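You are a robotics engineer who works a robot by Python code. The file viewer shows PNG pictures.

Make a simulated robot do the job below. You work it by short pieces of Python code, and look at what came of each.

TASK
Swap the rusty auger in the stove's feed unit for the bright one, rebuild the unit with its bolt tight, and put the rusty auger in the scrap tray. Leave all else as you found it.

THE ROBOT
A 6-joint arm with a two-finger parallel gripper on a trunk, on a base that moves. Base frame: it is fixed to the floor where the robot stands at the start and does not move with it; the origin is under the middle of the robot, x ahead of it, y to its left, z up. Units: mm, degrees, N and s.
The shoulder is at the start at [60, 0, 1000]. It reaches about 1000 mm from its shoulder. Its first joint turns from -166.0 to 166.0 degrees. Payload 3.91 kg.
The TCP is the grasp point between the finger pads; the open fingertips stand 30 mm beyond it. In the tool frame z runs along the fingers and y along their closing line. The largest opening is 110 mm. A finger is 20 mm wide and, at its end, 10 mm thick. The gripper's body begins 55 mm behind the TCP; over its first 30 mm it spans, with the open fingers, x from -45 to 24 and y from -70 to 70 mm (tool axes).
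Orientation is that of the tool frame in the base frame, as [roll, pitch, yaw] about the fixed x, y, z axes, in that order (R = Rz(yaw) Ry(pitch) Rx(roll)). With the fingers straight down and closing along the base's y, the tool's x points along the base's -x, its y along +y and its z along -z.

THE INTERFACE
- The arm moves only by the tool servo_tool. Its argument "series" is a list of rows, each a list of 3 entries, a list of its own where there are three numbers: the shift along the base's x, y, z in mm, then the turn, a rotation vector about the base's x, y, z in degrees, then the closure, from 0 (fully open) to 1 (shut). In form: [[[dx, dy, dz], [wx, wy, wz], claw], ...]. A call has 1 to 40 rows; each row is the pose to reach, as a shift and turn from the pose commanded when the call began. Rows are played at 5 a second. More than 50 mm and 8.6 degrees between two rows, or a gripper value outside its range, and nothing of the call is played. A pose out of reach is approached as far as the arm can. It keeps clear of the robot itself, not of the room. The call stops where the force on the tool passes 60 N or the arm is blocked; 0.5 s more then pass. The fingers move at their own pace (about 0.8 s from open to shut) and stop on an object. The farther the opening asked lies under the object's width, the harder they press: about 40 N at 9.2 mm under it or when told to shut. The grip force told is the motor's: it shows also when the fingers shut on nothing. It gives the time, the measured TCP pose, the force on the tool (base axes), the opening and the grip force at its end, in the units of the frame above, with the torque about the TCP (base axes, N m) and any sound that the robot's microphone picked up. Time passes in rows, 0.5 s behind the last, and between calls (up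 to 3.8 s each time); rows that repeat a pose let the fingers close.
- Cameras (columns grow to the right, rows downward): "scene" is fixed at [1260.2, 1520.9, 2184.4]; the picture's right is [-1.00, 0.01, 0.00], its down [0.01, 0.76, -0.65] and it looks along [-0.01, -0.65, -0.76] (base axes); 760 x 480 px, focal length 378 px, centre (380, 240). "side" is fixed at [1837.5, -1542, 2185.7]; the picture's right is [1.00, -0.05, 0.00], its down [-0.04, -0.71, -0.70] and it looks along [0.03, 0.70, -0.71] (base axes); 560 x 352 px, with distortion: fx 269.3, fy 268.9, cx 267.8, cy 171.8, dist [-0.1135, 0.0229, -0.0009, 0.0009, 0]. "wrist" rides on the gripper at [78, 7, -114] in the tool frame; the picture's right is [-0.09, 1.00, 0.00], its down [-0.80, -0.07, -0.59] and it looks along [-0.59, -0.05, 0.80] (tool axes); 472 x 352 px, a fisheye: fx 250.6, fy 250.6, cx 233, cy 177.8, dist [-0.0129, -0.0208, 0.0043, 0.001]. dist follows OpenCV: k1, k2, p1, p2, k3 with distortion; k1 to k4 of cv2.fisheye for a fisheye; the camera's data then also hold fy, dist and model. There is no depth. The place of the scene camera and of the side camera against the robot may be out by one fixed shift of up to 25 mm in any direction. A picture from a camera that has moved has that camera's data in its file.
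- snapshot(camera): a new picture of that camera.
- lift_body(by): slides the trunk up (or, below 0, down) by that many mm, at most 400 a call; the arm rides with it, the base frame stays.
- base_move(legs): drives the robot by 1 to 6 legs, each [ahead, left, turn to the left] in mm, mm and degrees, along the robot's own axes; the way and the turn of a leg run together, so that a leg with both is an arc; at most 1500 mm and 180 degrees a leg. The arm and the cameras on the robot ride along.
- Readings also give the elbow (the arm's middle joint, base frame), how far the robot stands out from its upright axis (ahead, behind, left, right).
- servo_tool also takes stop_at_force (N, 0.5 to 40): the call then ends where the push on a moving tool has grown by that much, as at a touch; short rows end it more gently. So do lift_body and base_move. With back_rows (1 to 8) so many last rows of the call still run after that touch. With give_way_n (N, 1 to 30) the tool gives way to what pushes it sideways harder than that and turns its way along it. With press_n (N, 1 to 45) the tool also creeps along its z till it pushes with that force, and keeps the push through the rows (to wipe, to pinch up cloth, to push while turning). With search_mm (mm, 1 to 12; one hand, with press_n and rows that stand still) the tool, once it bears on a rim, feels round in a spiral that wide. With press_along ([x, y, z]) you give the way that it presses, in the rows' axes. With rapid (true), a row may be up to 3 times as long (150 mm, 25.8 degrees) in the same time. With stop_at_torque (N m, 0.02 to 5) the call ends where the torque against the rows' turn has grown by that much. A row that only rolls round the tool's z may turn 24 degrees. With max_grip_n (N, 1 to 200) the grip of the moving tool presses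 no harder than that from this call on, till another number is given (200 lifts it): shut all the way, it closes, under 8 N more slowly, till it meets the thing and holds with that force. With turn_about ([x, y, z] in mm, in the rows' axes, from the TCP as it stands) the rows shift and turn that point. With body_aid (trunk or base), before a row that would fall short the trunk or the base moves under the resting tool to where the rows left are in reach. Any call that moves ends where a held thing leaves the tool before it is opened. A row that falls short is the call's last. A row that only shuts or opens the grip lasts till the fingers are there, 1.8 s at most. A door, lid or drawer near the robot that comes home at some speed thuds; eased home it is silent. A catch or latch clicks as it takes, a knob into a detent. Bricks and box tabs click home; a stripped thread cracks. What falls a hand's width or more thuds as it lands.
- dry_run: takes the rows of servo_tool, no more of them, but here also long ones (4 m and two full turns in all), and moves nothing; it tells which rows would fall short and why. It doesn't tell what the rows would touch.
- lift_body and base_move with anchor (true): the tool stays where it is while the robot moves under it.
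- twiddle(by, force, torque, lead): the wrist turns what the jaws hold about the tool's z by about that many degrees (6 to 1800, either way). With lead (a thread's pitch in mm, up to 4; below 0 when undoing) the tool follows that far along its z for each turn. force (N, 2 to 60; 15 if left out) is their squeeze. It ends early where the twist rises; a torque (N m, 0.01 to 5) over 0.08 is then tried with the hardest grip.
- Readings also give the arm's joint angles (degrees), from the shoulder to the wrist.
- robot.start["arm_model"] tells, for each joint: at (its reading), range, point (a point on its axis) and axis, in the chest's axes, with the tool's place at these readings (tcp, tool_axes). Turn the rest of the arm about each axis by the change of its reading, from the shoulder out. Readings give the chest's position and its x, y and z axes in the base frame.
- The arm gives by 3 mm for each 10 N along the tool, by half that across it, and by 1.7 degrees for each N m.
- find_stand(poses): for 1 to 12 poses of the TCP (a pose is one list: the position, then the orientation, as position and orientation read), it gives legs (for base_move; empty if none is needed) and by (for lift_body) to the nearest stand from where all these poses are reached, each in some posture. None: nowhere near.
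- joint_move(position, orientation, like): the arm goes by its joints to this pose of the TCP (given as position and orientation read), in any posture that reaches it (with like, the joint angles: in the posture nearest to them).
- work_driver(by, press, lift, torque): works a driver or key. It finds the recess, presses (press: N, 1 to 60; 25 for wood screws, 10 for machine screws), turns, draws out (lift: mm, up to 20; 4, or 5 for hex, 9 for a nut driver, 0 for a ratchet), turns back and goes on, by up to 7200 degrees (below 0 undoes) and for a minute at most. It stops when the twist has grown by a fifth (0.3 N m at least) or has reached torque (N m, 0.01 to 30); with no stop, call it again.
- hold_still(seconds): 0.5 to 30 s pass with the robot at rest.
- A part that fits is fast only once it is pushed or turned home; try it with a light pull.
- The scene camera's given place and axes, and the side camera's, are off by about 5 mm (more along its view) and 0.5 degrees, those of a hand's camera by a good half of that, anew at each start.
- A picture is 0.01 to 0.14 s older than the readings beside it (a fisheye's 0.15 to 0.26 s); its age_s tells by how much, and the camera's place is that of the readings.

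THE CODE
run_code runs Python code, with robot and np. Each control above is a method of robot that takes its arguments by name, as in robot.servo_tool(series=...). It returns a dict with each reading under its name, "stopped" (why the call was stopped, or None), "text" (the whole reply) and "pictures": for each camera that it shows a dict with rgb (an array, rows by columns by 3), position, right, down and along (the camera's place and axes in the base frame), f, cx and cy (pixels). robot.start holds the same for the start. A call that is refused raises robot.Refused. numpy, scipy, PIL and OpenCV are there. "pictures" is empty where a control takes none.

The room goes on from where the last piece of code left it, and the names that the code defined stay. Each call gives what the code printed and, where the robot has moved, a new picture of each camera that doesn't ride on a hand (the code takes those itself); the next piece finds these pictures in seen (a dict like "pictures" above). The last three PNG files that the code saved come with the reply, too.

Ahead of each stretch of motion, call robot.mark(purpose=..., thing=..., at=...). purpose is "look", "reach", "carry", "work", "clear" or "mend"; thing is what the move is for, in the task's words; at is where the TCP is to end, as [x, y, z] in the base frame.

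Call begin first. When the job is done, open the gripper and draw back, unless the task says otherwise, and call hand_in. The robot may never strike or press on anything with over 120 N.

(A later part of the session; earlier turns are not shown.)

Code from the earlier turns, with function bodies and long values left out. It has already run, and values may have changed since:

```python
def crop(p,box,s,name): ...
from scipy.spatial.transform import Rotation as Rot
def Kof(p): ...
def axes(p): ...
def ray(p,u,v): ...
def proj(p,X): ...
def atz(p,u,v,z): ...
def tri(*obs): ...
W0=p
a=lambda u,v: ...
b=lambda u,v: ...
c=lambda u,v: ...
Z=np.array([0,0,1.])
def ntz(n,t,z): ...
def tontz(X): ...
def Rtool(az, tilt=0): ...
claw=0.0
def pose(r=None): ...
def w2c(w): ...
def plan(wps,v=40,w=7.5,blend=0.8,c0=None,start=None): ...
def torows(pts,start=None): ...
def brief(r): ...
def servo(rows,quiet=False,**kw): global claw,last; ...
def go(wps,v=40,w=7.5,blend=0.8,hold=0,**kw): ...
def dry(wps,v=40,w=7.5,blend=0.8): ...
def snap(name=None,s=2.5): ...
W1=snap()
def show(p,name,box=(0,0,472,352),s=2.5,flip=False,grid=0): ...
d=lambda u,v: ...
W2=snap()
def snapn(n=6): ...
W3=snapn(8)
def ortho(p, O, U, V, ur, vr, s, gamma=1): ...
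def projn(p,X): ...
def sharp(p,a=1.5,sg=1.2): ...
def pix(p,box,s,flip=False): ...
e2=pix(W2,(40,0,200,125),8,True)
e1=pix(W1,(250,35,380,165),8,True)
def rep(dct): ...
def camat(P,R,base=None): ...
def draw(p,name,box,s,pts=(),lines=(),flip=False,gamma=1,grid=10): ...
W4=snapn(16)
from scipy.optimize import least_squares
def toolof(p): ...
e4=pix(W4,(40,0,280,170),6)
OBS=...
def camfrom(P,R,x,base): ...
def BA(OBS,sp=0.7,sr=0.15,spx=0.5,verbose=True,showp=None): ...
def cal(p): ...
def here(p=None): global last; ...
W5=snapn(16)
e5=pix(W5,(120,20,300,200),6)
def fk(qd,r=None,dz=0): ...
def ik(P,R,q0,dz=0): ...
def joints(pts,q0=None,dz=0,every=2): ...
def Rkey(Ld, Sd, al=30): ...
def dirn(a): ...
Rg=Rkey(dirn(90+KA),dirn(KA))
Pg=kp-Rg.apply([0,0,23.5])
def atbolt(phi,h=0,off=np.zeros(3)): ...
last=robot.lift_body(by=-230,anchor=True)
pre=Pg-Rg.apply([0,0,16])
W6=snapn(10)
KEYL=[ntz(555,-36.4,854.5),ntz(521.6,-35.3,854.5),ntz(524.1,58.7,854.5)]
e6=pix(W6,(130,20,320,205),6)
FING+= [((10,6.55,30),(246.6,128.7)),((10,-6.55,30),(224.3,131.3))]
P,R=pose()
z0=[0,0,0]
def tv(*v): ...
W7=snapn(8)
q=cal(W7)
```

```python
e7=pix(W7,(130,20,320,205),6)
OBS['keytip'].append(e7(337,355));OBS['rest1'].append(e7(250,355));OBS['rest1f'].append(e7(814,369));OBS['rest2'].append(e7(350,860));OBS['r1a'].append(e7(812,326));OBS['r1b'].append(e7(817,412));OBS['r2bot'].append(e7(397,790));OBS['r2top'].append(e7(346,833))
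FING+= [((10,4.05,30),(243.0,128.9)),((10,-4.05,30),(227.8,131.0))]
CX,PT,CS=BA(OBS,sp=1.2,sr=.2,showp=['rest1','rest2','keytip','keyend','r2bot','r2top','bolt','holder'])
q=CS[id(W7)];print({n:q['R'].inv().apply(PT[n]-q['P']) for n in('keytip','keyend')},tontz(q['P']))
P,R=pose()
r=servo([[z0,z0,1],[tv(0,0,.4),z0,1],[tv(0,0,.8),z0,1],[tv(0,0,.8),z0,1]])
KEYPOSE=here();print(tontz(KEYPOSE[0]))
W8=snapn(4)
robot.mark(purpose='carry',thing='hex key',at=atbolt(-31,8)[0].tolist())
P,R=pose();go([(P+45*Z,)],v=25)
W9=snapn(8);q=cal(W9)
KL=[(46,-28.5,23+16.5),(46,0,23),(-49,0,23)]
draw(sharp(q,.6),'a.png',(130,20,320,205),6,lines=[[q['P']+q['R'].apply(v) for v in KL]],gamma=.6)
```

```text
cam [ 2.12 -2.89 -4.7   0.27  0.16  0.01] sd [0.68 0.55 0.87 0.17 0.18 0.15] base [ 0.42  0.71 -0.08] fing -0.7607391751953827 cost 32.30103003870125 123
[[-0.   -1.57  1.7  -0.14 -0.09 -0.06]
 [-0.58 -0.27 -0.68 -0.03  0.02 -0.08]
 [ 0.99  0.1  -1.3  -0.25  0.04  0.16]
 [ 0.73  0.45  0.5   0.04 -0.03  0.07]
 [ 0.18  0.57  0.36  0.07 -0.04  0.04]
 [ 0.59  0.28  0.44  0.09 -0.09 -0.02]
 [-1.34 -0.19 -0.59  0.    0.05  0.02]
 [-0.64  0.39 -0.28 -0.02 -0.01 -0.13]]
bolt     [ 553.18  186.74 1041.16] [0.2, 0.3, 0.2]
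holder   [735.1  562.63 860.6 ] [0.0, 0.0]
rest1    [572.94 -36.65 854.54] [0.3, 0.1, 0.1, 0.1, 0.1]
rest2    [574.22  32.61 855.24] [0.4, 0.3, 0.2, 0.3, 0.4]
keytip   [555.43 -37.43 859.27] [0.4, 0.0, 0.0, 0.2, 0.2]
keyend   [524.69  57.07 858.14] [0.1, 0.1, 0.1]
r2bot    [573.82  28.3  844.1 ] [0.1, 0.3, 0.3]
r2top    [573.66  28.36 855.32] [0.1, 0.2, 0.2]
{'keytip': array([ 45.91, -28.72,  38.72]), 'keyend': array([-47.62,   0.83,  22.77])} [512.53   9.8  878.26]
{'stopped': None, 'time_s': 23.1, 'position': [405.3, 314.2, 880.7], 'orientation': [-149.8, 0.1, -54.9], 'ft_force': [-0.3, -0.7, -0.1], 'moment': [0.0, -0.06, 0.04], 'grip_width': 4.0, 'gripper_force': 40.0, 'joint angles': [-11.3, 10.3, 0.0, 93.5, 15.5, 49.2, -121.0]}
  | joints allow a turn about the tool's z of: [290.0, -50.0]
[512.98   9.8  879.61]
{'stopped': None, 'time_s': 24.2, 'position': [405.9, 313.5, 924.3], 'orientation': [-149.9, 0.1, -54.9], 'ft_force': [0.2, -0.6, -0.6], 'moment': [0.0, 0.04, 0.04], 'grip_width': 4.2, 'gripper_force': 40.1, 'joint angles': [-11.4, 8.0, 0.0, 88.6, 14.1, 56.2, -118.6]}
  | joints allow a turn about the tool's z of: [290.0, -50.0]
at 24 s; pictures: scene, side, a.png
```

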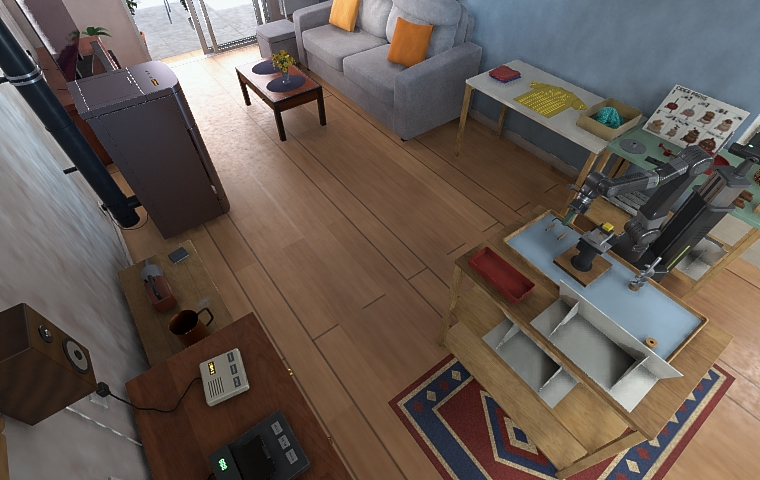

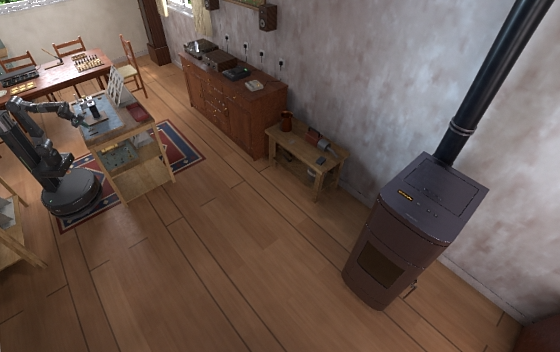

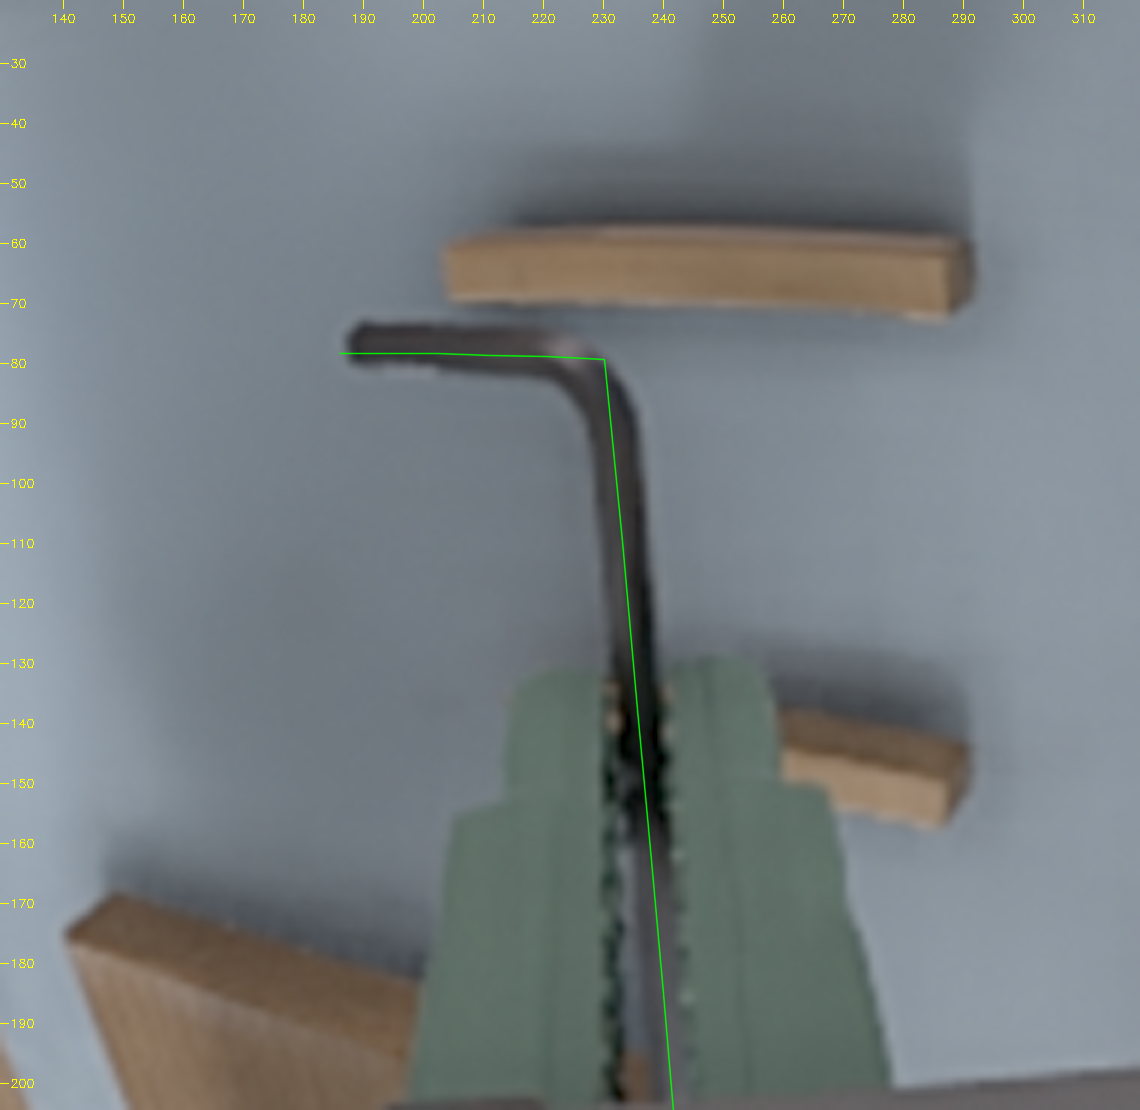

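```python
def keywire(xb,y0,zb,al,pit=0,Ls=33.2):
    S=np.array([0,-np.cos(np.radians(al)),np.sin(np.radians(al))]);X=np.array([1.,0,0]);A=np.cross(S,X);b=np.array([xb,y0,zb]);tip=b+Ls*S
    hx=[2.887*(X*np.cos(a_)+A*np.sin(a_)) for a_ in np.radians(np.arange(0,361,60))]
    L=[[tip+h for h in hx]]+[[tip+hx[k],b+7*S+hx[k]] for k in(0,3)]+[[b-7*X+sg*np.array([0,2.5,0]),b-90*X+sg*np.array([0,2.5,0])] for sg in(1,-1)]
    D=Rot.from_euler('y',pit,degrees=True);o=np.array([0,0,zb])
    return [[o+D.apply(v-o) for v in l] for l in L],o+D.apply(tip-o)
def inworld(q,L): return [[q['P']+q['R'].apply(v) for v in l] for l in L]
for p in(W7,W8,W9):
    g=p['f32'][...,0]
    print('tip',g[76:80,181:192].mean(0).round(),'\narm',p['f32'][98:102,225:242].mean((0,2)).round())
q=cal(W7);draw(q,'a.png',(175,62,250,105),16,lines=inworld(q,keywire(46.3,.9,22.4,30)[0]),gamma=.6)
q=cal(W9);draw(q,'b.png',(175,62,250,105),16,lines=inworld(q,keywire(46.6,.4,22,35)[0]),gamma=.6)
q=cal(W8);draw(q,'c.png',(175,62,250,105),16,lines=inworld(q,keywire(46.6,.4,22,35)[0]),gamma=.6)
```

```text
tip [90. 88. 82. 66. 41. 27. 24. 24. 24. 24. 24.] 
arm [60. 59. 57. 52. 36. 26. 25. 24. 22. 19. 18. 18. 21. 28. 31. 32. 33.]
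tip [88. 86. 77. 57. 33. 23. 22. 22. 22. 22. 22.] 
arm [62. 62. 59. 51. 31. 22. 23. 22. 19. 17. 17. 21. 27. 31. 31. 32. 32.]
tip [72. 72. 71. 72. 72. 71. 56. 33. 22. 22. 23.] 
arm [67. 67. 64. 56. 36. 28. 28. 26. 22. 20. 21. 28. 50. 76. 82. 82. 83.]
at 24 s; pictures: a.png, b.png, c.png
```

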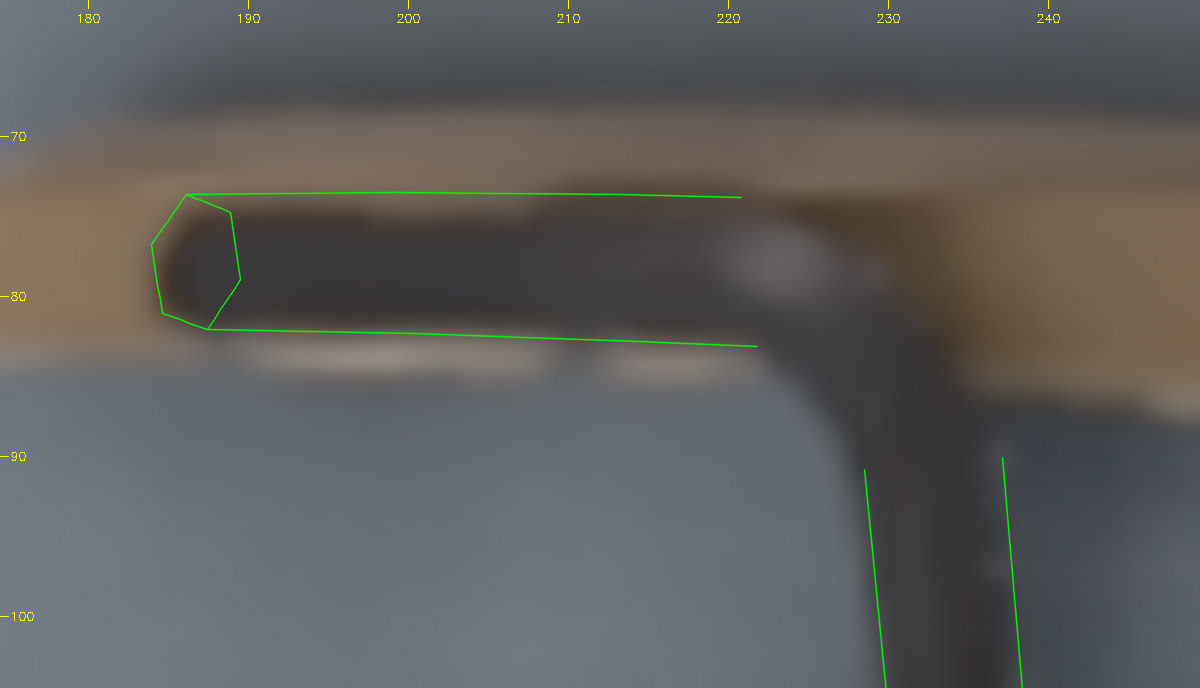

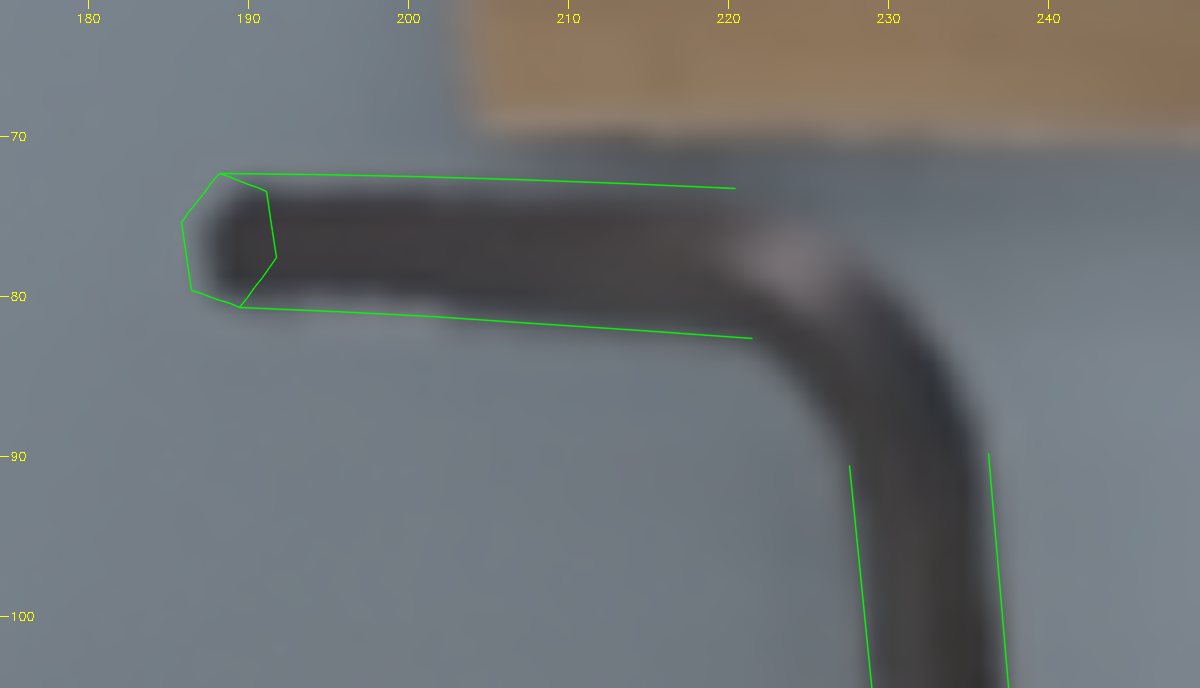

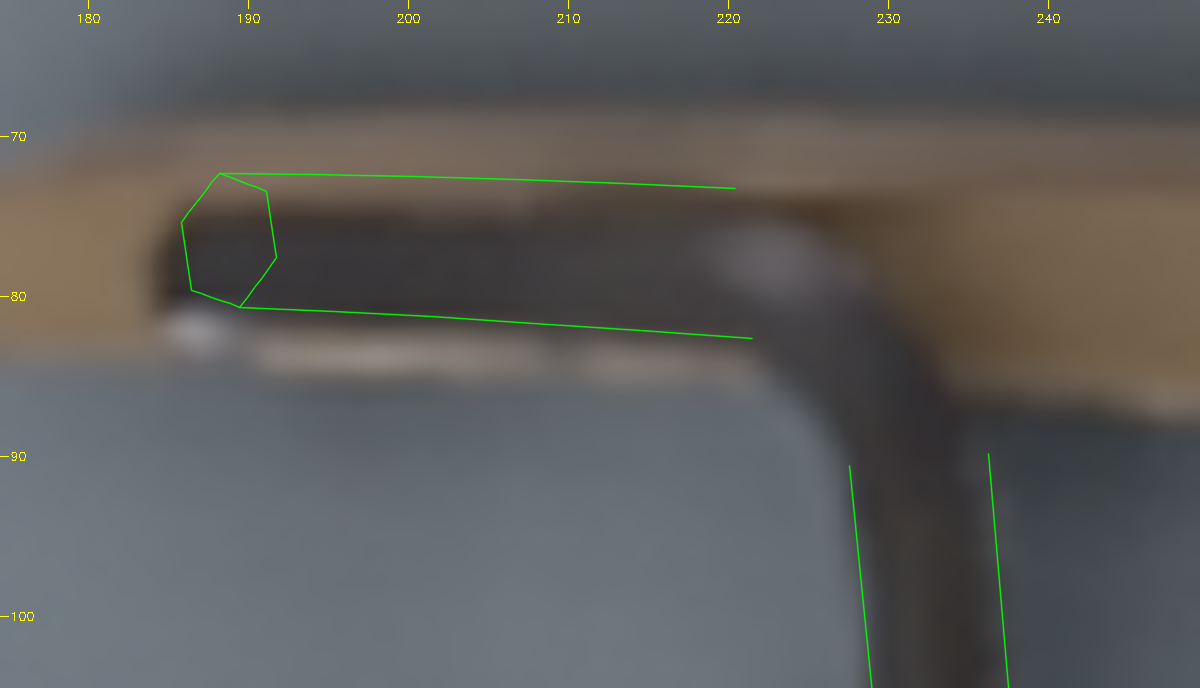

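```python
AL=37.;TIP=keywire(46.4,.4,22,AL)[1];B=ntz(553.2,187,1044)
def atbolt(phi,h=0,off=np.zeros(3)):
    R=Rkey(dirn(phi-90),-Z,AL);return B+off+h*Z-R.apply(TIP),R
def jpath(Pe,Re,qseed,via,n=38,c=None):
    # orientation by straight joint interpolation, position by a smooth curve through via
    from scipy.interpolate import PchipInterpolator
    P0,R0=pose();qa,_=ik(P0,R0,last['joint angles']);qb,e=ik(Pe,Re,qseed);print(qa,qb,e)
    ss=np.linspace(0,1,200);Rs=[fk(qa+(qb-qa)*s)[1] for s in ss]
    ang=np.r_[0,np.cumsum([np.degrees((Rs[i+1]*Rs[i].inv()).magnitude()) for i in range(199)])];print('turn',ang[-1])
    f=PchipInterpolator([0]+[v[0] for v in via]+[1],np.array([P0]+[v[1] for v in via]+[Pe]))
    wv=np.ones(n);wv[[0,-1]]=.5;u=np.cumsum(wv)/wv.sum()
    return [(f(x),fk(qa+(qb-qa)*np.interp(x*ang[-1],ang,ss))[1],claw if c is None else c) for x in u]
Pe,Re=atbolt(-31,25)
pts=jpath(Pe,Re,[-46,-9,0,100,-47,45,140],[(.3,ntz(495,10,1030)),(.62,ntz(490,60,1135)),(.85,ntz(505,135,1135))],n=33)
joints(pts,every=3);rows=torows(pts);dr=robot.dry_run(series=rows);print(dr['text'])
```

```text
[  -9.49    9.63    0.     86.89   15.6    57.22 -120.78] [-48.01  -6.11   0.    87.84 -37.78  60.24 140.43] 1.0854053831960088e-11
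turn 207.9104229577292
0 [512.   9. 930.] [ -10.    9.   86.   15.   58. -117.] 0.0
3 [505.   6. 964.] [-10.   8.  83.  11.  62. -94.] 0.0
6 [500.   7. 997.] [-11.   6.  80.   7.  66. -71.] 0.0
9 [ 495.   10. 1029.] [-13.   4.  78.   4.  68. -49.] 0.0
12 [ 491.   18. 1066.] [-15.   2.  75.  -0.  71. -26.] 0.0
15 [ 490.   32. 1106.] [-19.   1.  71.  -4.  74.  -3.] 0.0
18 [ 490.   51. 1132.] [-23.  -0.  70.  -9.  75.  21.] 0.0
21 [ 491.   75. 1135.] [-29.  -3.  73. -15.  72.  46.] 0.0
24 [ 498.  110. 1135.] [-37.  -4.  77. -22.  70.  75.] 0.0
27 [ 506.  137. 1135.] [-44.  -5.  80. -29.  68. 102.] 0.0
30 [ 511.  152. 1124.] [-47.  -6.  85. -35.  63. 128.] 0.0
32 [ 514.  156. 1115.] [-48.  -6.  88. -38.  60. 140.] 0.0
would fall short: row 29 (row 29: the arm would meet the robot's body; short by 4.0 mm and 240.0 degrees; another posture of the arm reaches the last pose; with body_aid the robot looks for a place from which the rows are in reach)
at 24 s; pictures: scene, side
```

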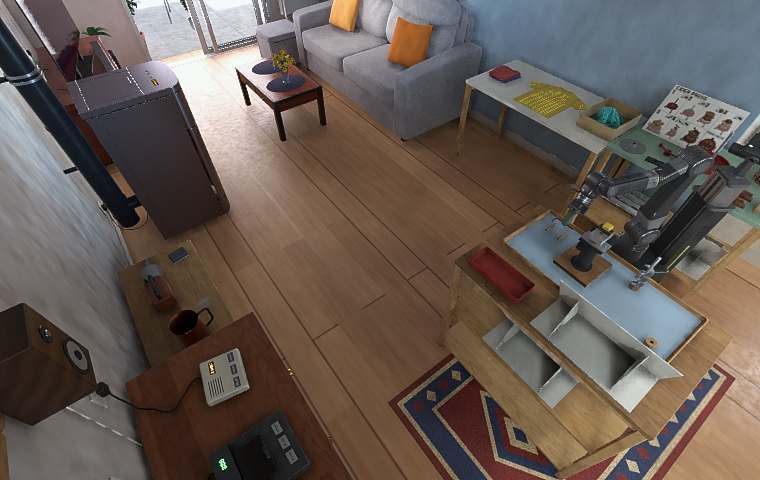

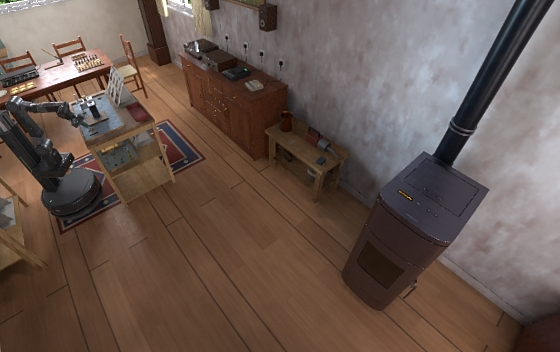

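```python
qa=np.array(last['joint angles'],float);Pm,Rm=fk(qa)
def jrows(qs): return torows([(*fk(qq),claw) for qq in qs],start=(Pm,Rm))
for j1 in(-60,-45,-30,-10,10,30):
    qs=[]
    q1=qa.copy();q1[0]=j1;q1[1]=6;q1[3]=80
    qs+= [qa+(q1-qa)*s for s in np.linspace(.25,1,4)]
    for k in range(1,13): qq=q1.copy();qq[1]=6-2*k;qs.append(qq)
    print(j1,robot.dry_run(series=jrows(qs))['text'][:150])
def p6(P,R): return [*map(float,P),*map(float,R.as_euler('xyz',degrees=True))]
print(robot.find_stand(poses=[p6(*atbolt(ph,h)) for ph in(-40,-30,-15,0,30) for h in(0,25)])['text'])
```

```text
-60 every row is in reach
-45 every row is in reach
-30 would fall short: row 9, 10, 11, 12, 13, 14, 15, 16 (row 9: the arm would meet the robot's body; short by 5.0 mm and 0.0 degrees; the last pose is in 
-10 would fall short: row 10, 11, 12, 13, 14, 15, 16 (row 10: the arm would meet the robot's body; short by 11.0 mm and 1.0 degrees; the last pose is in r
10 would fall short: row 10, 11, 12, 13, 14, 15, 16 (row 10: the arm would meet the robot's body; short by 20.0 mm and 2.0 degrees; another posture of th
30 would fall short: row 14, 15, 16 (row 14: the arm would meet the robot's body; short by 8.0 mm and 1.0 degrees; another posture of the arm reaches the
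legs: [[75.0, 0.0, 0.0]]
by: 0.0
at 24 s; pictures: scene, side
```

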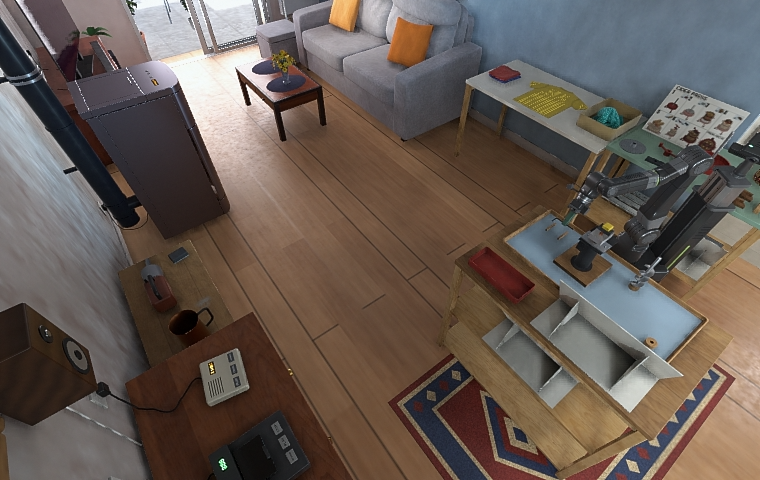

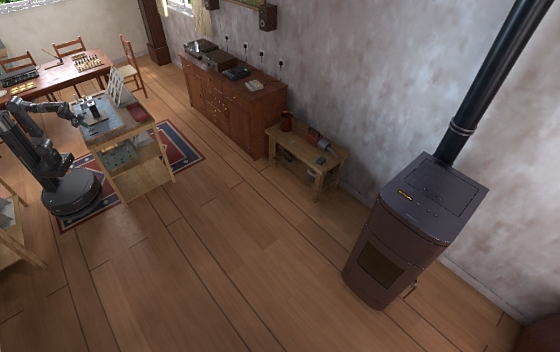

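```python
robot.mark(purpose='carry',thing='hex key',at=Pe.tolist())
dv=ntz(-58,30,0)
last=robot.base_move(legs=[[float(dv[0]),float(dv[1]),0]]); print(last['text'])
W10=snapn(6);q=cal(W10)
draw(q,'a.png',(175,62,250,105),16,lines=inworld(q,keywire(46.4,.4,22,AL)[0]),gamma=.6)
draw(q,'b.png',(0,0,472,230),3,pts=[PT[n] for n in('r1a','r1b','r2top','rest1','baseBR')],grid=20)
pts=jpath(Pe,Re,[-46,-9,0,100,-47,45,140],[(.3,ntz(480,35,1030)),(.62,ntz(495,70,1135)),(.85,ntz(508,135,1135))],n=33)
joints(pts,every=4);rows=torows(pts);print(robot.dry_run(series=rows+torows([(*atbolt(ph),1) for ph in(-45,-30,-15,0,15,35)]))['text'])
```

```text
time_s: 25.3
position: [340.9, 302.8, 923.8]
orientation: [-149.9, 0.1, -54.9]
ft_force: [0.2, 0.1, 0.1]
moment: [0.03, 0.0, 0.02]
grip_width: 4.2
gripper_force: 40.1
joint angles: [-11.4, 8.1, 0.0, 88.7, 14.1, 56.1, -118.6]
elbow: [-100.0, 235.5, 1204.7]
trunk travel left (down, up): [-186.0, 354.0]
robot x, y, heading: [-171.0, 234.4, 0.1]
stands out: [542.0, 280.0, 280.0, 280.0]
chest position: [-169.2, 233.7, 776.0]
chest axes: [[1.0, 0.0007, -0.0009], [-0.0007, 1.0, -0.0002], [0.0009, 0.0002, 1.0]]
[  -9.31    9.5     0.     86.84   15.66   57.42 -120.93] [-41.02   1.67   0.    80.71 -33.55  55.66 134.25] 9.750885393316223e-11
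turn 207.3398276073719
0 [456.  39. 930.] [ -10.    9.   86.   15.   58. -117.] 0.0
4 [469.  33. 975.] [-12.   9.  80.   9.  63. -86.] 0.0
8 [ 479.   34. 1018.] [-14.   9.  74.   4.  66. -55.] 0.0
12 [ 483.   41. 1066.] [-17.   8.  69.  -1.  70. -25.] 0.0
16 [ 489.   55. 1117.] [-21.   8.  64.  -6.  73.   5.] 0.0
20 [ 496.   74. 1135.] [-25.   7.  64. -11.  71.  36.] 0.0
24 [ 504.  112. 1135.] [-32.   4.  69. -19.  67.  70.] 0.0
28 [ 510.  142. 1133.] [-38.   3.  74. -27.  62. 104.] 0.0
32 [ 514.  156. 1115.] [-41.   2.  81. -34.  56. 134.] 0.0
would fall short: row 29, 30, 31, 32, 33, 34, 35, 36, 37 (row 29: joint 6 at its end (1 is at the shoulder); short by 1.0 mm and 88.0 degrees; another posture of the arm reaches the last pose; with body_aid the robot looks for a place from which the rows are in reach)
at 25 s; pictures: scene, side, a.png, b.png
```

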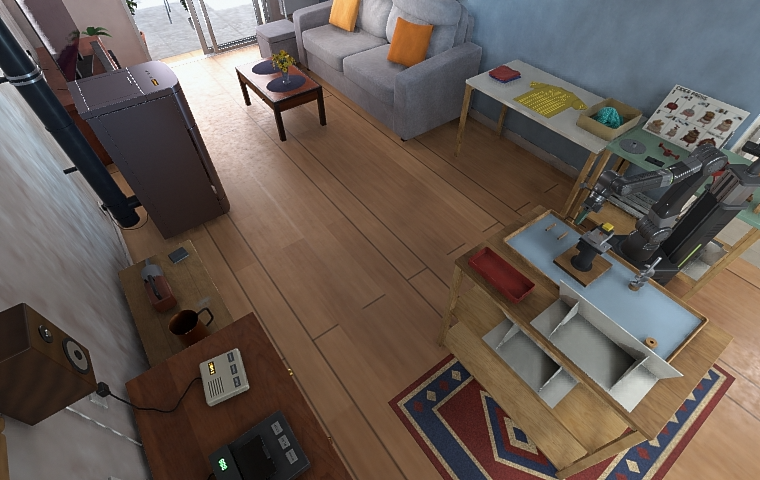

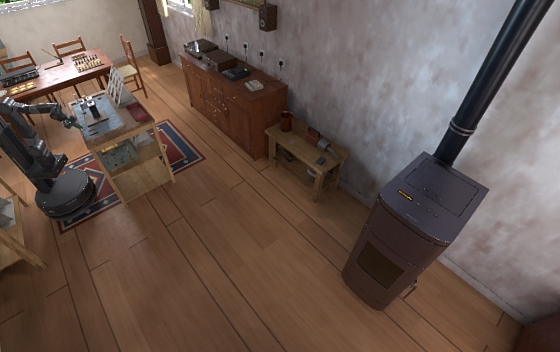

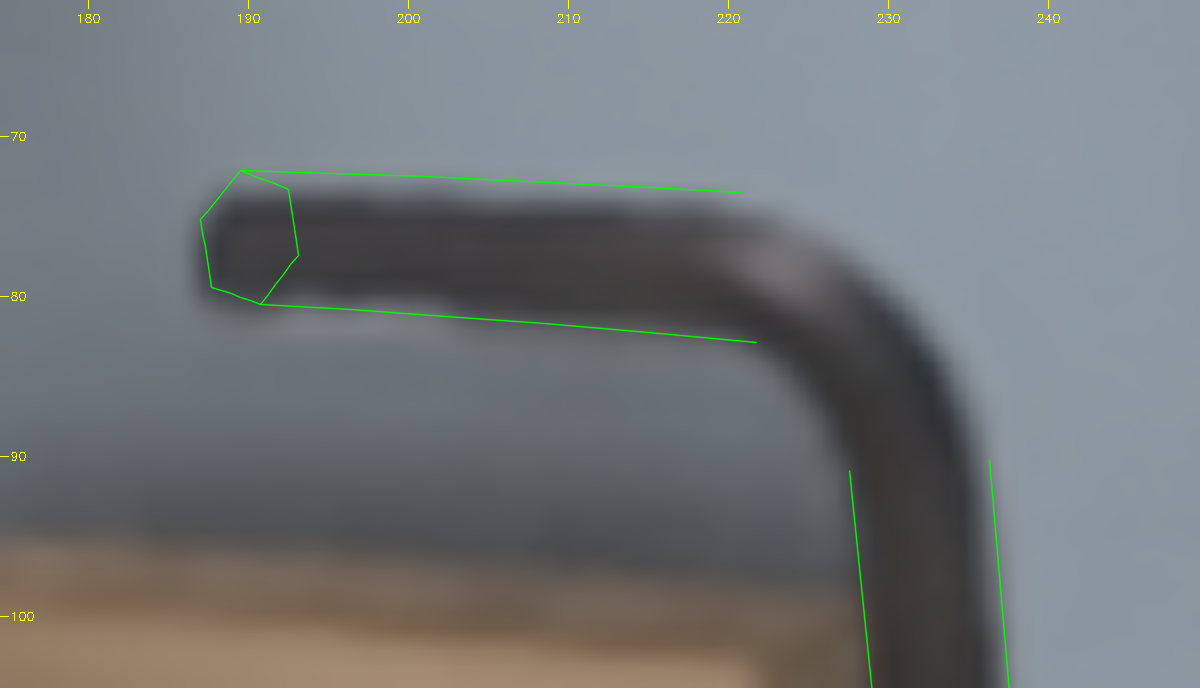

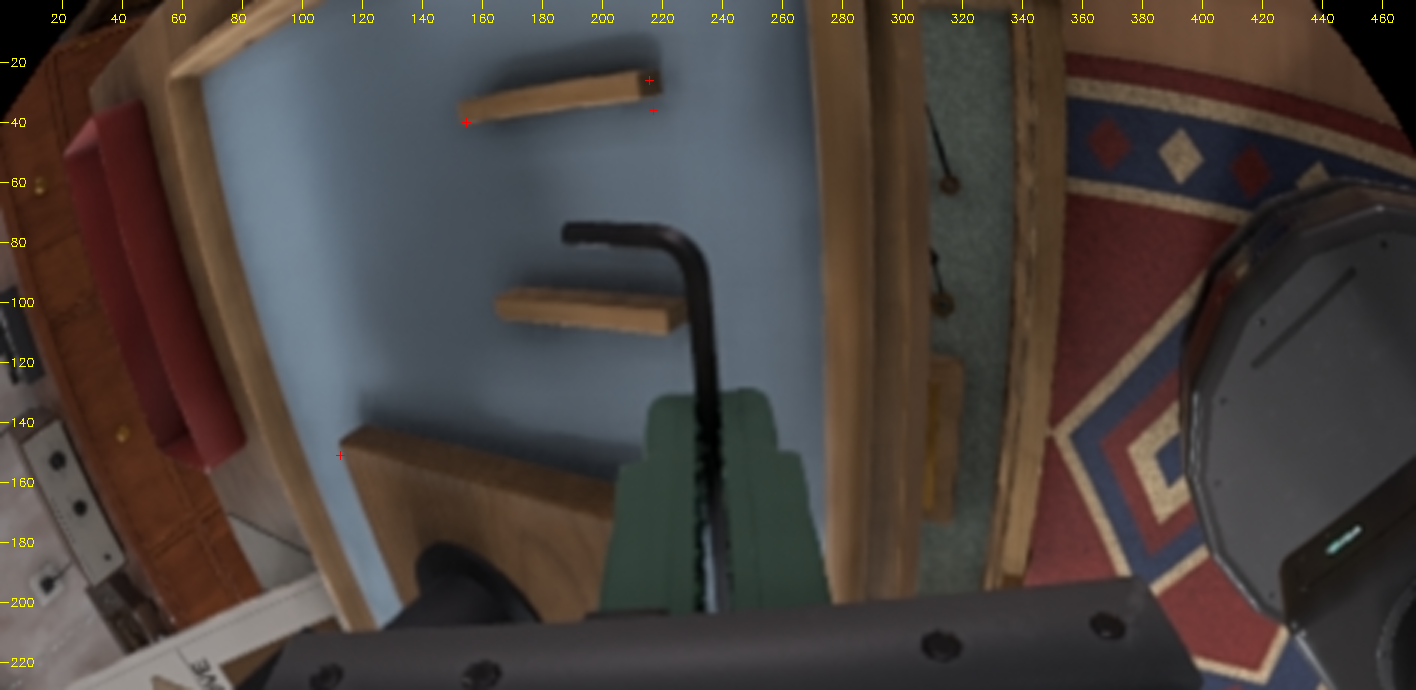

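```python
def torows(pts,start=None):
    P,R=start or pose();out=[];prev=np.zeros(3)
    for p,r,c in pts:
        v=np.degrees((r*R.inv()).as_rotvec());m=np.linalg.norm(v)
        if m>1e-6:
            v2=v*(m-360)/m
            if np.linalg.norm(v2-prev)<np.linalg.norm(v-prev): v=v2
        prev=v;out.append([(p-P).round(2).tolist(),v.round(3).tolist(),round(float(np.clip(c,0,1)),4)])
    return out
AL=36.;TIP=keywire(46.2,.4,22,AL)[1];Pe,Re=atbolt(-31,22)
pts=jpath(Pe,Re,[-46,-9,0,100,-47,45,140],[(.3,ntz(480,38,1030)),(.62,ntz(495,70,1130)),(.85,ntz(508,135,1130))],n=29)
rows=torows(pts);t_=robot.dry_run(series=torows(pts+[(*atbolt(ph),1) for ph in(-45,-30,-15,0,15,35)]))['text'];print(t_)
if 'every row' in t_:
    servo(rows)
    W11=snapn(10);q=cal(W11)
    draw(q,'b.png',(0,0,472,230),3,pts=[PT[n] for n in('bolt','tabL','tabR','gbFL','gbFR','statFL','statFR','flFL')],grid=20)
    draw(sharp(q,.6),'a.png',(120,30,260,130),10,lines=inworld(q,keywire(46.2,.4,22,AL)[0]),gamma=.6)
```

```text
[  -9.31    9.5     0.     86.84   15.66   57.42 -120.93] [-41.15   1.35   0.    82.19 -34.97  54.06 135.68] 4.4343086986029376e-11
turn 207.58084351681916
every row is in reach
{'stopped': None, 'time_s': 31.7, 'position': [319.3, 433.6, 1111.4], 'orientation': [126.0, -0.1, 95.7], 'ft_force': [-0.3, -0.1, 0.3], 'moment': [-0.01, 0.01, -0.01], 'grip_width': 4.2, 'gripper_force': 40.1, 'joint angles': [-43.8, 0.9, 0.0, 83.4, -37.5, 54.9, 138.7]}
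  | joints allow a turn about the tool's z of: [30.0, -310.0]
at 32 s; pictures: scene, side, b.png, a.png
```

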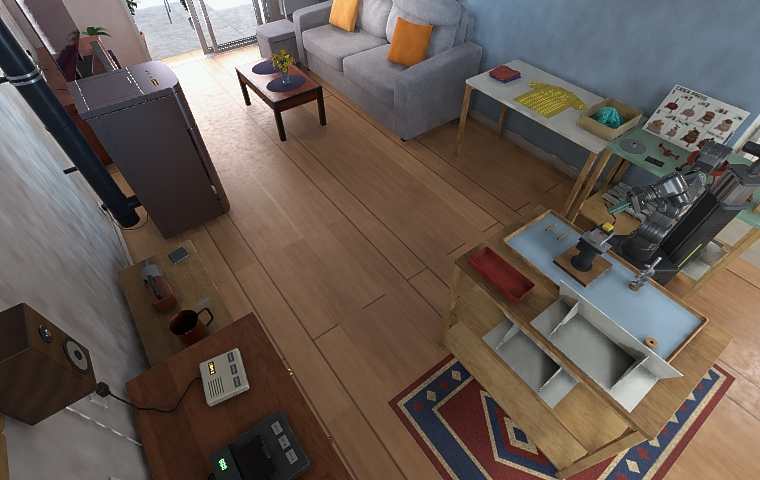

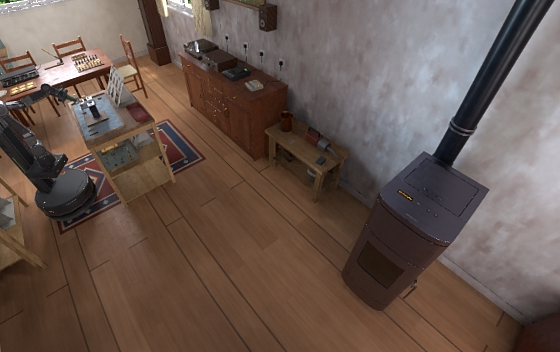

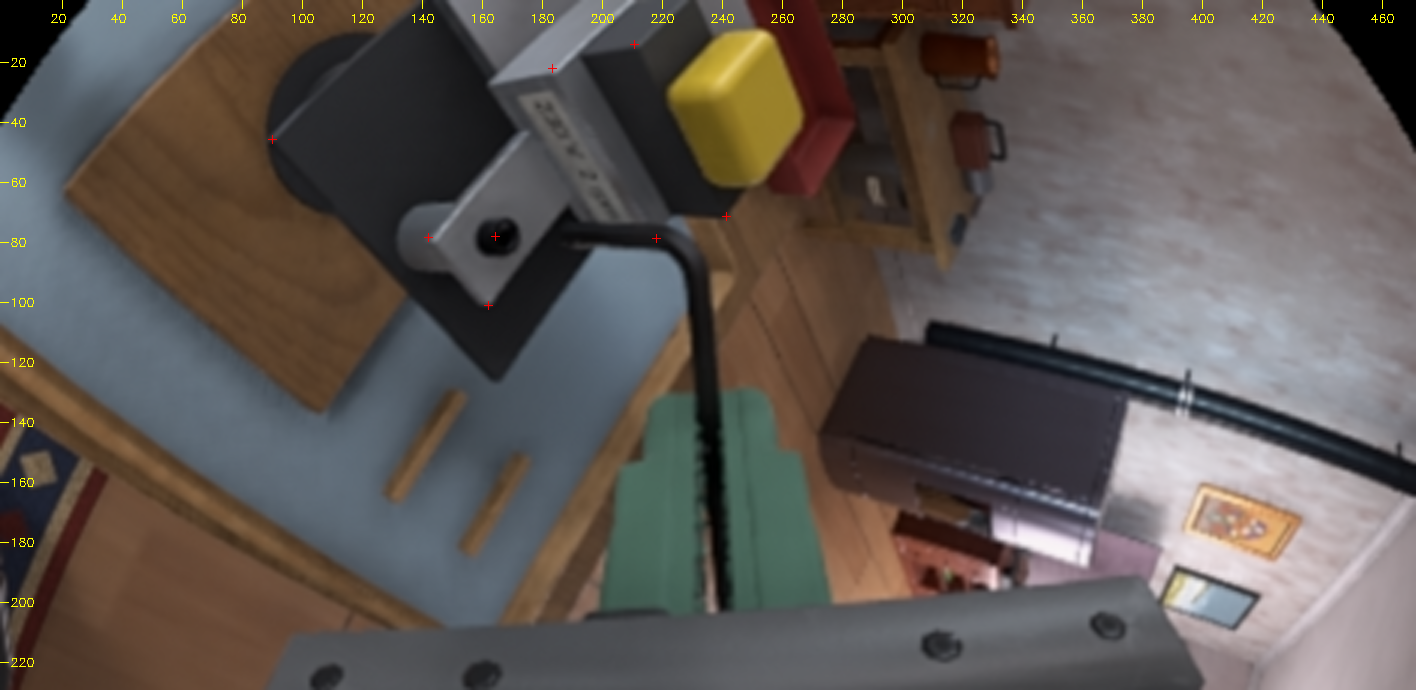

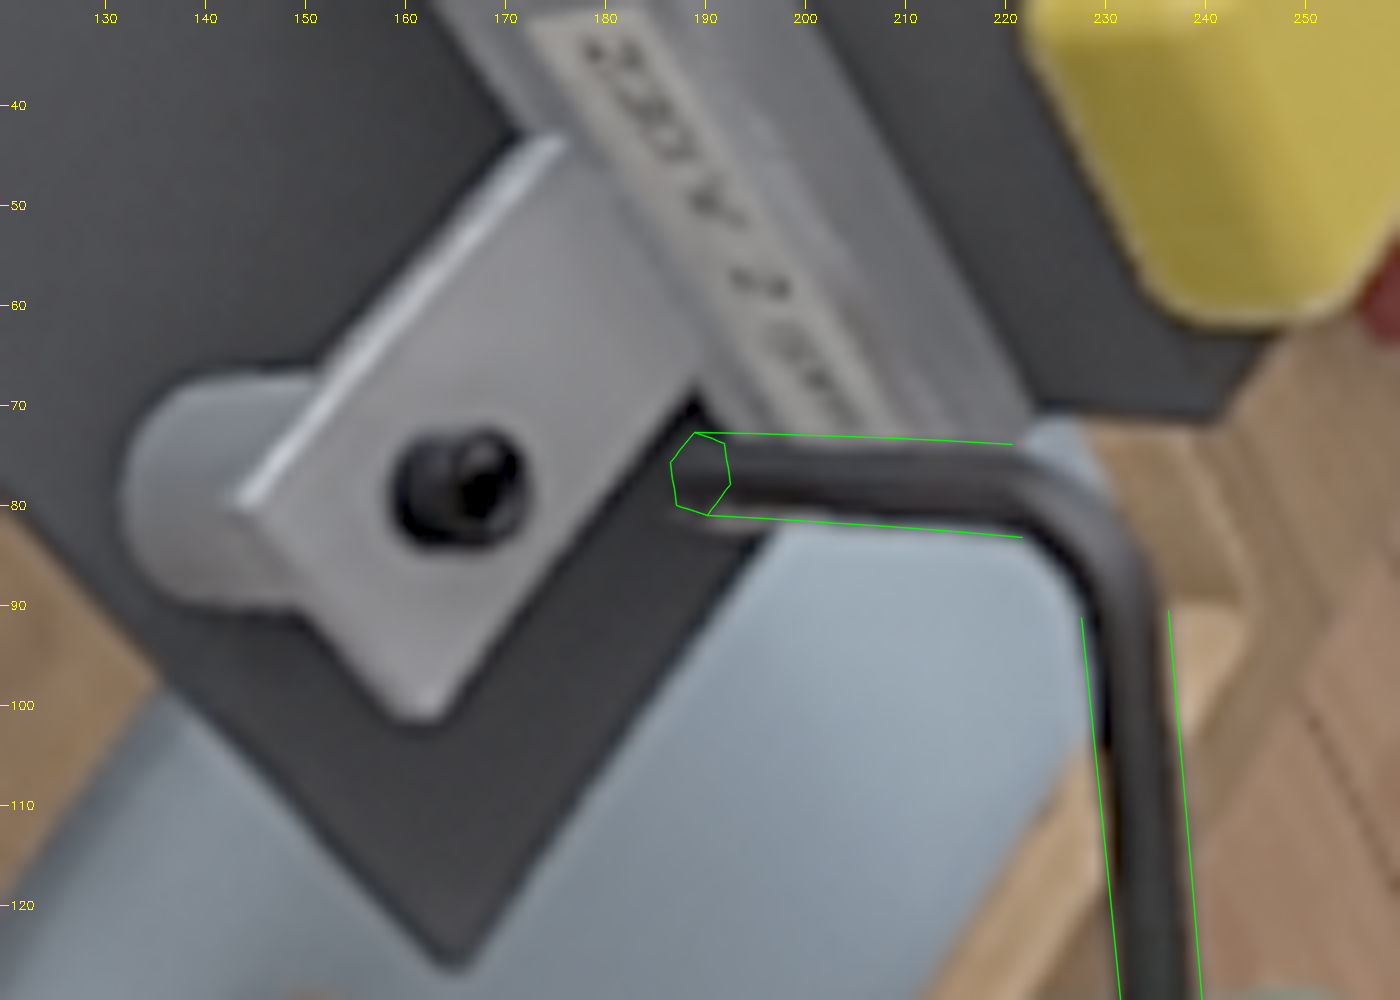

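```python
GRP={id(W0):0,id(W1):0};GRP.update({id(p):1 for p in(W2,W3,W4,W5,W6,W7,W8,W9)})
def BA(OBS,sp=1.0,sr=0.18,spx=0.5,verbose=True,showp=None,extra=None):
    pics=[]
    for o in OBS.values():
        for p,_,_ in o:
            if not any(p is q for q in pics): pics.append(p)
    idx={id(p):i for i,p in enumerate(pics)};names=list(OBS);tp=[toolof(p) for p in pics]
    X0=np.array([tri(*OBS[n])[0] for n in names]);npic=len(pics);ng=max(GRP.values())+1;o0=7+3*ng
    per=[([j for j,n in enumerate(names) for o in OBS[n] if o[0] is p],np.array([o[1:] for n in names for o in OBS[n] if o[0] is p])) for p in pics]
    def cams(x):
        out=[]
        for i,p in enumerate(pics):
            P,R=tp[i];dd=x[o0+6*i:o0+6+6*i];P=P+dd[:3];R=Rot.from_rotvec(np.radians(dd[3:]))*R
            if id(p) in GRP:
                g=x[7+3*GRP[id(p)]:10+3*GRP[id(p)]];B_=Rot.from_euler('z',g[2],degrees=True);P=B_.apply(P)+[g[0],g[1],0];R=B_*R
            out.append(camfrom(P,R,x,p))
        return out
    def res(x):
        X=x[o0+6*npic:].reshape(-1,3);r=[x[:3]/3,x[3:6]/.3,x[6:7]/1.0,(x[7:o0].reshape(-1,3)/[2,2,.15]).ravel()]
        r.append((x[o0:o0+6*npic].reshape(-1,6)/([sp]*3+[sr]*3)).ravel())
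        q=camfrom(np.zeros(3),Rot.identity(),x,pics[0])
        FP=np.array([f[0] for f in FING],float);FP[:,1]-=np.sign(FP[:,1])*x[6]
        r.append(((projn(q,FP)-[f[1] for f in FING])/[.7,1.5]).ravel())
        for q,(js,uv) in zip(cams(x),per): r.append(((projn(q,X[js])-uv)/spx).ravel())
        return np.concatenate(r)
    s=least_squares(res,np.r_[np.zeros(o0+6*npic),X0.ravel()],loss='soft_l1',f_scale=2,max_nfev=40)
    x=s.x;X=x[o0+6*npic:].reshape(-1,3);cs=cams(x)
    if verbose:
        print('cam',x[:6],'base',x[7:o0],'fing',x[6],'cost',s.cost,len(s.fun)-len(x));print(x[o0:o0+6*npic].reshape(-1,6))
        for j,n in enumerate(names):
            if showp is None or n in showp: print(f'{n:8s}',tontz(X[j]),[round(float(np.linalg.norm(proj(cs[idx[id(p)]],X[j])-[u,v])),1) for p,u,v in OBS[n]])
    return x[:6],dict(zip(names,X)),{id(p):c_ for p,c_ in zip(pics,cs)}
e11=pix(W11,(120,30,260,130),10);f11=pix(W11,(0,0,472,230),3);f10=pix(W10,(0,0,472,230),3);e9=pix(W9,(130,20,320,205),6)
for n,o in dict(bolt=e11(460,490),tabL=e11(250,504),tabR=e11(431,729),flFL=f11(272,141),gbFL=f11(552,72),gbFLb=f11(490,81),statFL=f11(634,47),statFR=e11(1217,422),statFRb=e11(1042,415),statFLb=f11(580,56),baseFL=f11(66,187)).items(): OBS[n].append(o)
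OBS['btop']=[e11(484,488),e4(1072,296),e2(876,855)]
OBS['flFR']=[e11(457,977),e1(706,868)]
OBS['baseFR']=[c(838,112),f11(320,414)]
OBS['baseBR']+= [e9(65,937),f10(341,443)]
OBS['r1a']+=[e9(946,254),f10(638,71)];OBS['r1b']+=[e9(948,320),f10(641,99)]
CX,PT,CS=BA(OBS)
q=CS[id(W11)];print('tip',tontz(q['P']+q['R'].apply(TIP)))
```

```text
cam [ 2.77 -2.61 -4.62  0.07  0.09  0.  ] base [ 1.51 -0.22 -0.07  1.99 -0.41  0.01] fing -0.7924118093664818 cost 64.91148836992306 162
[[-0.48 -1.63  1.35 -0.14 -0.08 -0.02]
 [-0.39 -0.84 -0.62 -0.07  0.01 -0.03]
 [ 0.64  0.21 -1.47 -0.24 -0.01  0.13]
 [ 0.38  0.19  0.31 -0.05  0.08 -0.1 ]
 [ 0.74  0.08  0.32  0.01 -0.02  0.03]
 [ 0.19 -0.87 -2.5  -0.25  0.09  0.03]
 [-1.44 -0.03  1.07  0.29 -0.09  0.05]
 [ 0.13  0.54  0.33  0.07 -0.04  0.05]
 [ 0.79  0.77  0.38  0.2  -0.1  -0.13]
 [-0.68  0.34 -0.22 -0.01  0.04  0.01]
 [-0.07  0.89  0.17 -0.02 -0.02 -0.13]]
bolt     [ 554.26  185.39 1040.72] [0.2, 0.4, 0.2, 0.2]
tabL     [ 542.45  197.96 1038.34] [0.8, 0.6, 0.4, 0.9]
tabR     [ 541.79  173.08 1037.96] [0.2, 0.2, 0.4, 0.8]
gbFL     [ 582.2   213.18 1058.13] [0.4, 0.3, 0.4, 0.5]
gbFR     [ 581.26  156.88 1058.36] [1.3, 0.8, 0.7]
gbBR     [ 658.13  155.81 1059.03] [0.2, 0.1, 0.1]
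gbBL     [ 659.6   211.42 1058.76] [0.0, 0.0]
gbFRb    [ 580.72  156.94 1033.93] [0.7, 0.3, 0.5]
gbFLb    [ 582.    213.2  1035.33] [0.6, 0.4, 0.9]
statFRb  [ 588.91  158.51 1059.59] [0.2, 0.4, 0.3, 0.3]
statFR   [ 589.48  158.33 1076.35] [0.2, 0.7, 0.4, 0.3]
statFL   [ 590.64  211.35 1075.31] [0.4, 0.6, 0.4, 0.2]
statBL   [ 615.49  210.52 1076.1 ] [0.3, 0.1]
statFLb  [ 590.17  211.44 1059.44] [0.3, 0.1, 0.1]
statBR   [ 614.2   157.87 1076.12] [1.0, 0.4]
plBL     [ 661.04  235.41 1013.25] [0.4, 0.2]
plFL     [ 602.06  237.04 1013.26] [0.1, 0.1]
plBR     [ 658.01  131.25 1014.5 ] [0.7, 0.4]
flFL     [ 542.42  237.51 1007.29] [0.4, 0.3, 0.2]
flBL     [ 671.31  234.79 1007.46] [0.7, 0.4]
flBR     [ 668.39  130.98 1008.43] [0.4, 0.2]
holder   [737.23 561.89 860.09] [0.1, 0.1]
aug      [ 543.87  387.57 1047.01] [0.3, 0.6]
baseFL   [521.99 270.56 858.62] [0.5, 0.6, 0.4]
baseBR   [702.9   98.63 866.05] [0.0, 0.2, 0.8, 1.0]
sh1      [836.26 269.2  857.82] [0.4, 0.2, 0.2]
sh2      [838.16 360.59 855.85] [0.2, 0.1, 0.1]
sh3      [887.59 360.89 943.9 ] [0.3, 0.2, 0.4, 0.6]
sh4      [887.78 270.2  944.91] [0.2, 0.1, 0.3, 0.6]
rest1    [573.29 -38.6  856.76] [0.3, 0.2, 0.1, 0.2, 0.0]
rest2    [574.77  30.04 857.32] [0.5, 0.5, 0.3, 0.3, 0.4]
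keytip   [555.97 -39.4  861.43] [0.5, 0.2, 0.0, 0.2, 0.2]
keyend   [525.74  54.19 860.21] [0.2, 0.1, 0.0]
rest1f   [503.65 -37.45 857.55] [0.6, 0.2, 0.1, 0.2]
rest2f   [505.43  31.73 856.54] [0.0, 0.0]
r1a      [503.55 -41.49 857.75] [0.1, 0.1, 0.2, 0.1, 0.3]
r1b      [503.63 -33.41 857.92] [0.3, 0.2, 0.2, 0.1, 0.3]
r2bot    [574.28  25.68 846.44] [0.2, 0.4, 0.3]
r2top    [574.12  25.71 857.52] [0.1, 0.2, 0.2]
btop     [ 554.17  185.22 1043.66] [0.5, 0.4, 0.0]
flFR     [ 540.58  132.26 1006.34] [0.7, 1.1]
baseFR   [515.78 104.25 863.24] [1.0, 0.6]
tip [ 554.92  187.08 1066.74]
at 32 s; pictures: none, as the robot has not moved
```

```python
def onray(q,u,v,X):
    o,d_=ray(q,u,v);return o+d_*np.dot(X-o,d_)
q=CS[id(W11)];tipw=onray(q,189.7,77.2,q['P']+q['R'].apply(TIP));TIP=q['R'].inv().apply(tipw-q['P'])
bt=onray(q,167.9,78.1,PT['btop']);dl=bt-tipw;print(TIP,tontz(dl))
robot.mark(purpose='work',thing='bolt',at=(pose()[0]+dl-3*Z).tolist())
dx,dy=float(dl[0]),float(dl[1])
r=servo([[[dx,dy,float(z)],z0,1] for z in(-6,-12,-17,-19.5)])
W12=snapn(10);q=cal(W12);print(tontz(q['P']+q['R'].apply(TIP)))
draw(sharp(q,.8),'a.png',(160,55,240,105),16,gamma=.55)
```

```text
[ 46.02 -26.35  41.5 ] [ -0.32  -1.33 -23.2 ]
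{'stopped': None, 'time_s': 32.8, 'position': [320.3, 430.6, 1092.7], 'orientation': [126.0, -0.1, 95.7], 'ft_force': [1.2, 0.3, -0.4], 'moment': [0.02, -0.03, 0.0], 'grip_width': 4.2, 'gripper_force': 39.5, 'joint angles': [-43.3, 0.7, 0.0, 86.8, -38.7, 52.0, 140.7]}
  | joints allow a turn about the tool's z of: [30.0, -310.0]
[ 552.94  184.25 1046.19]
at 33 s; pictures: scene, side, a.png
```

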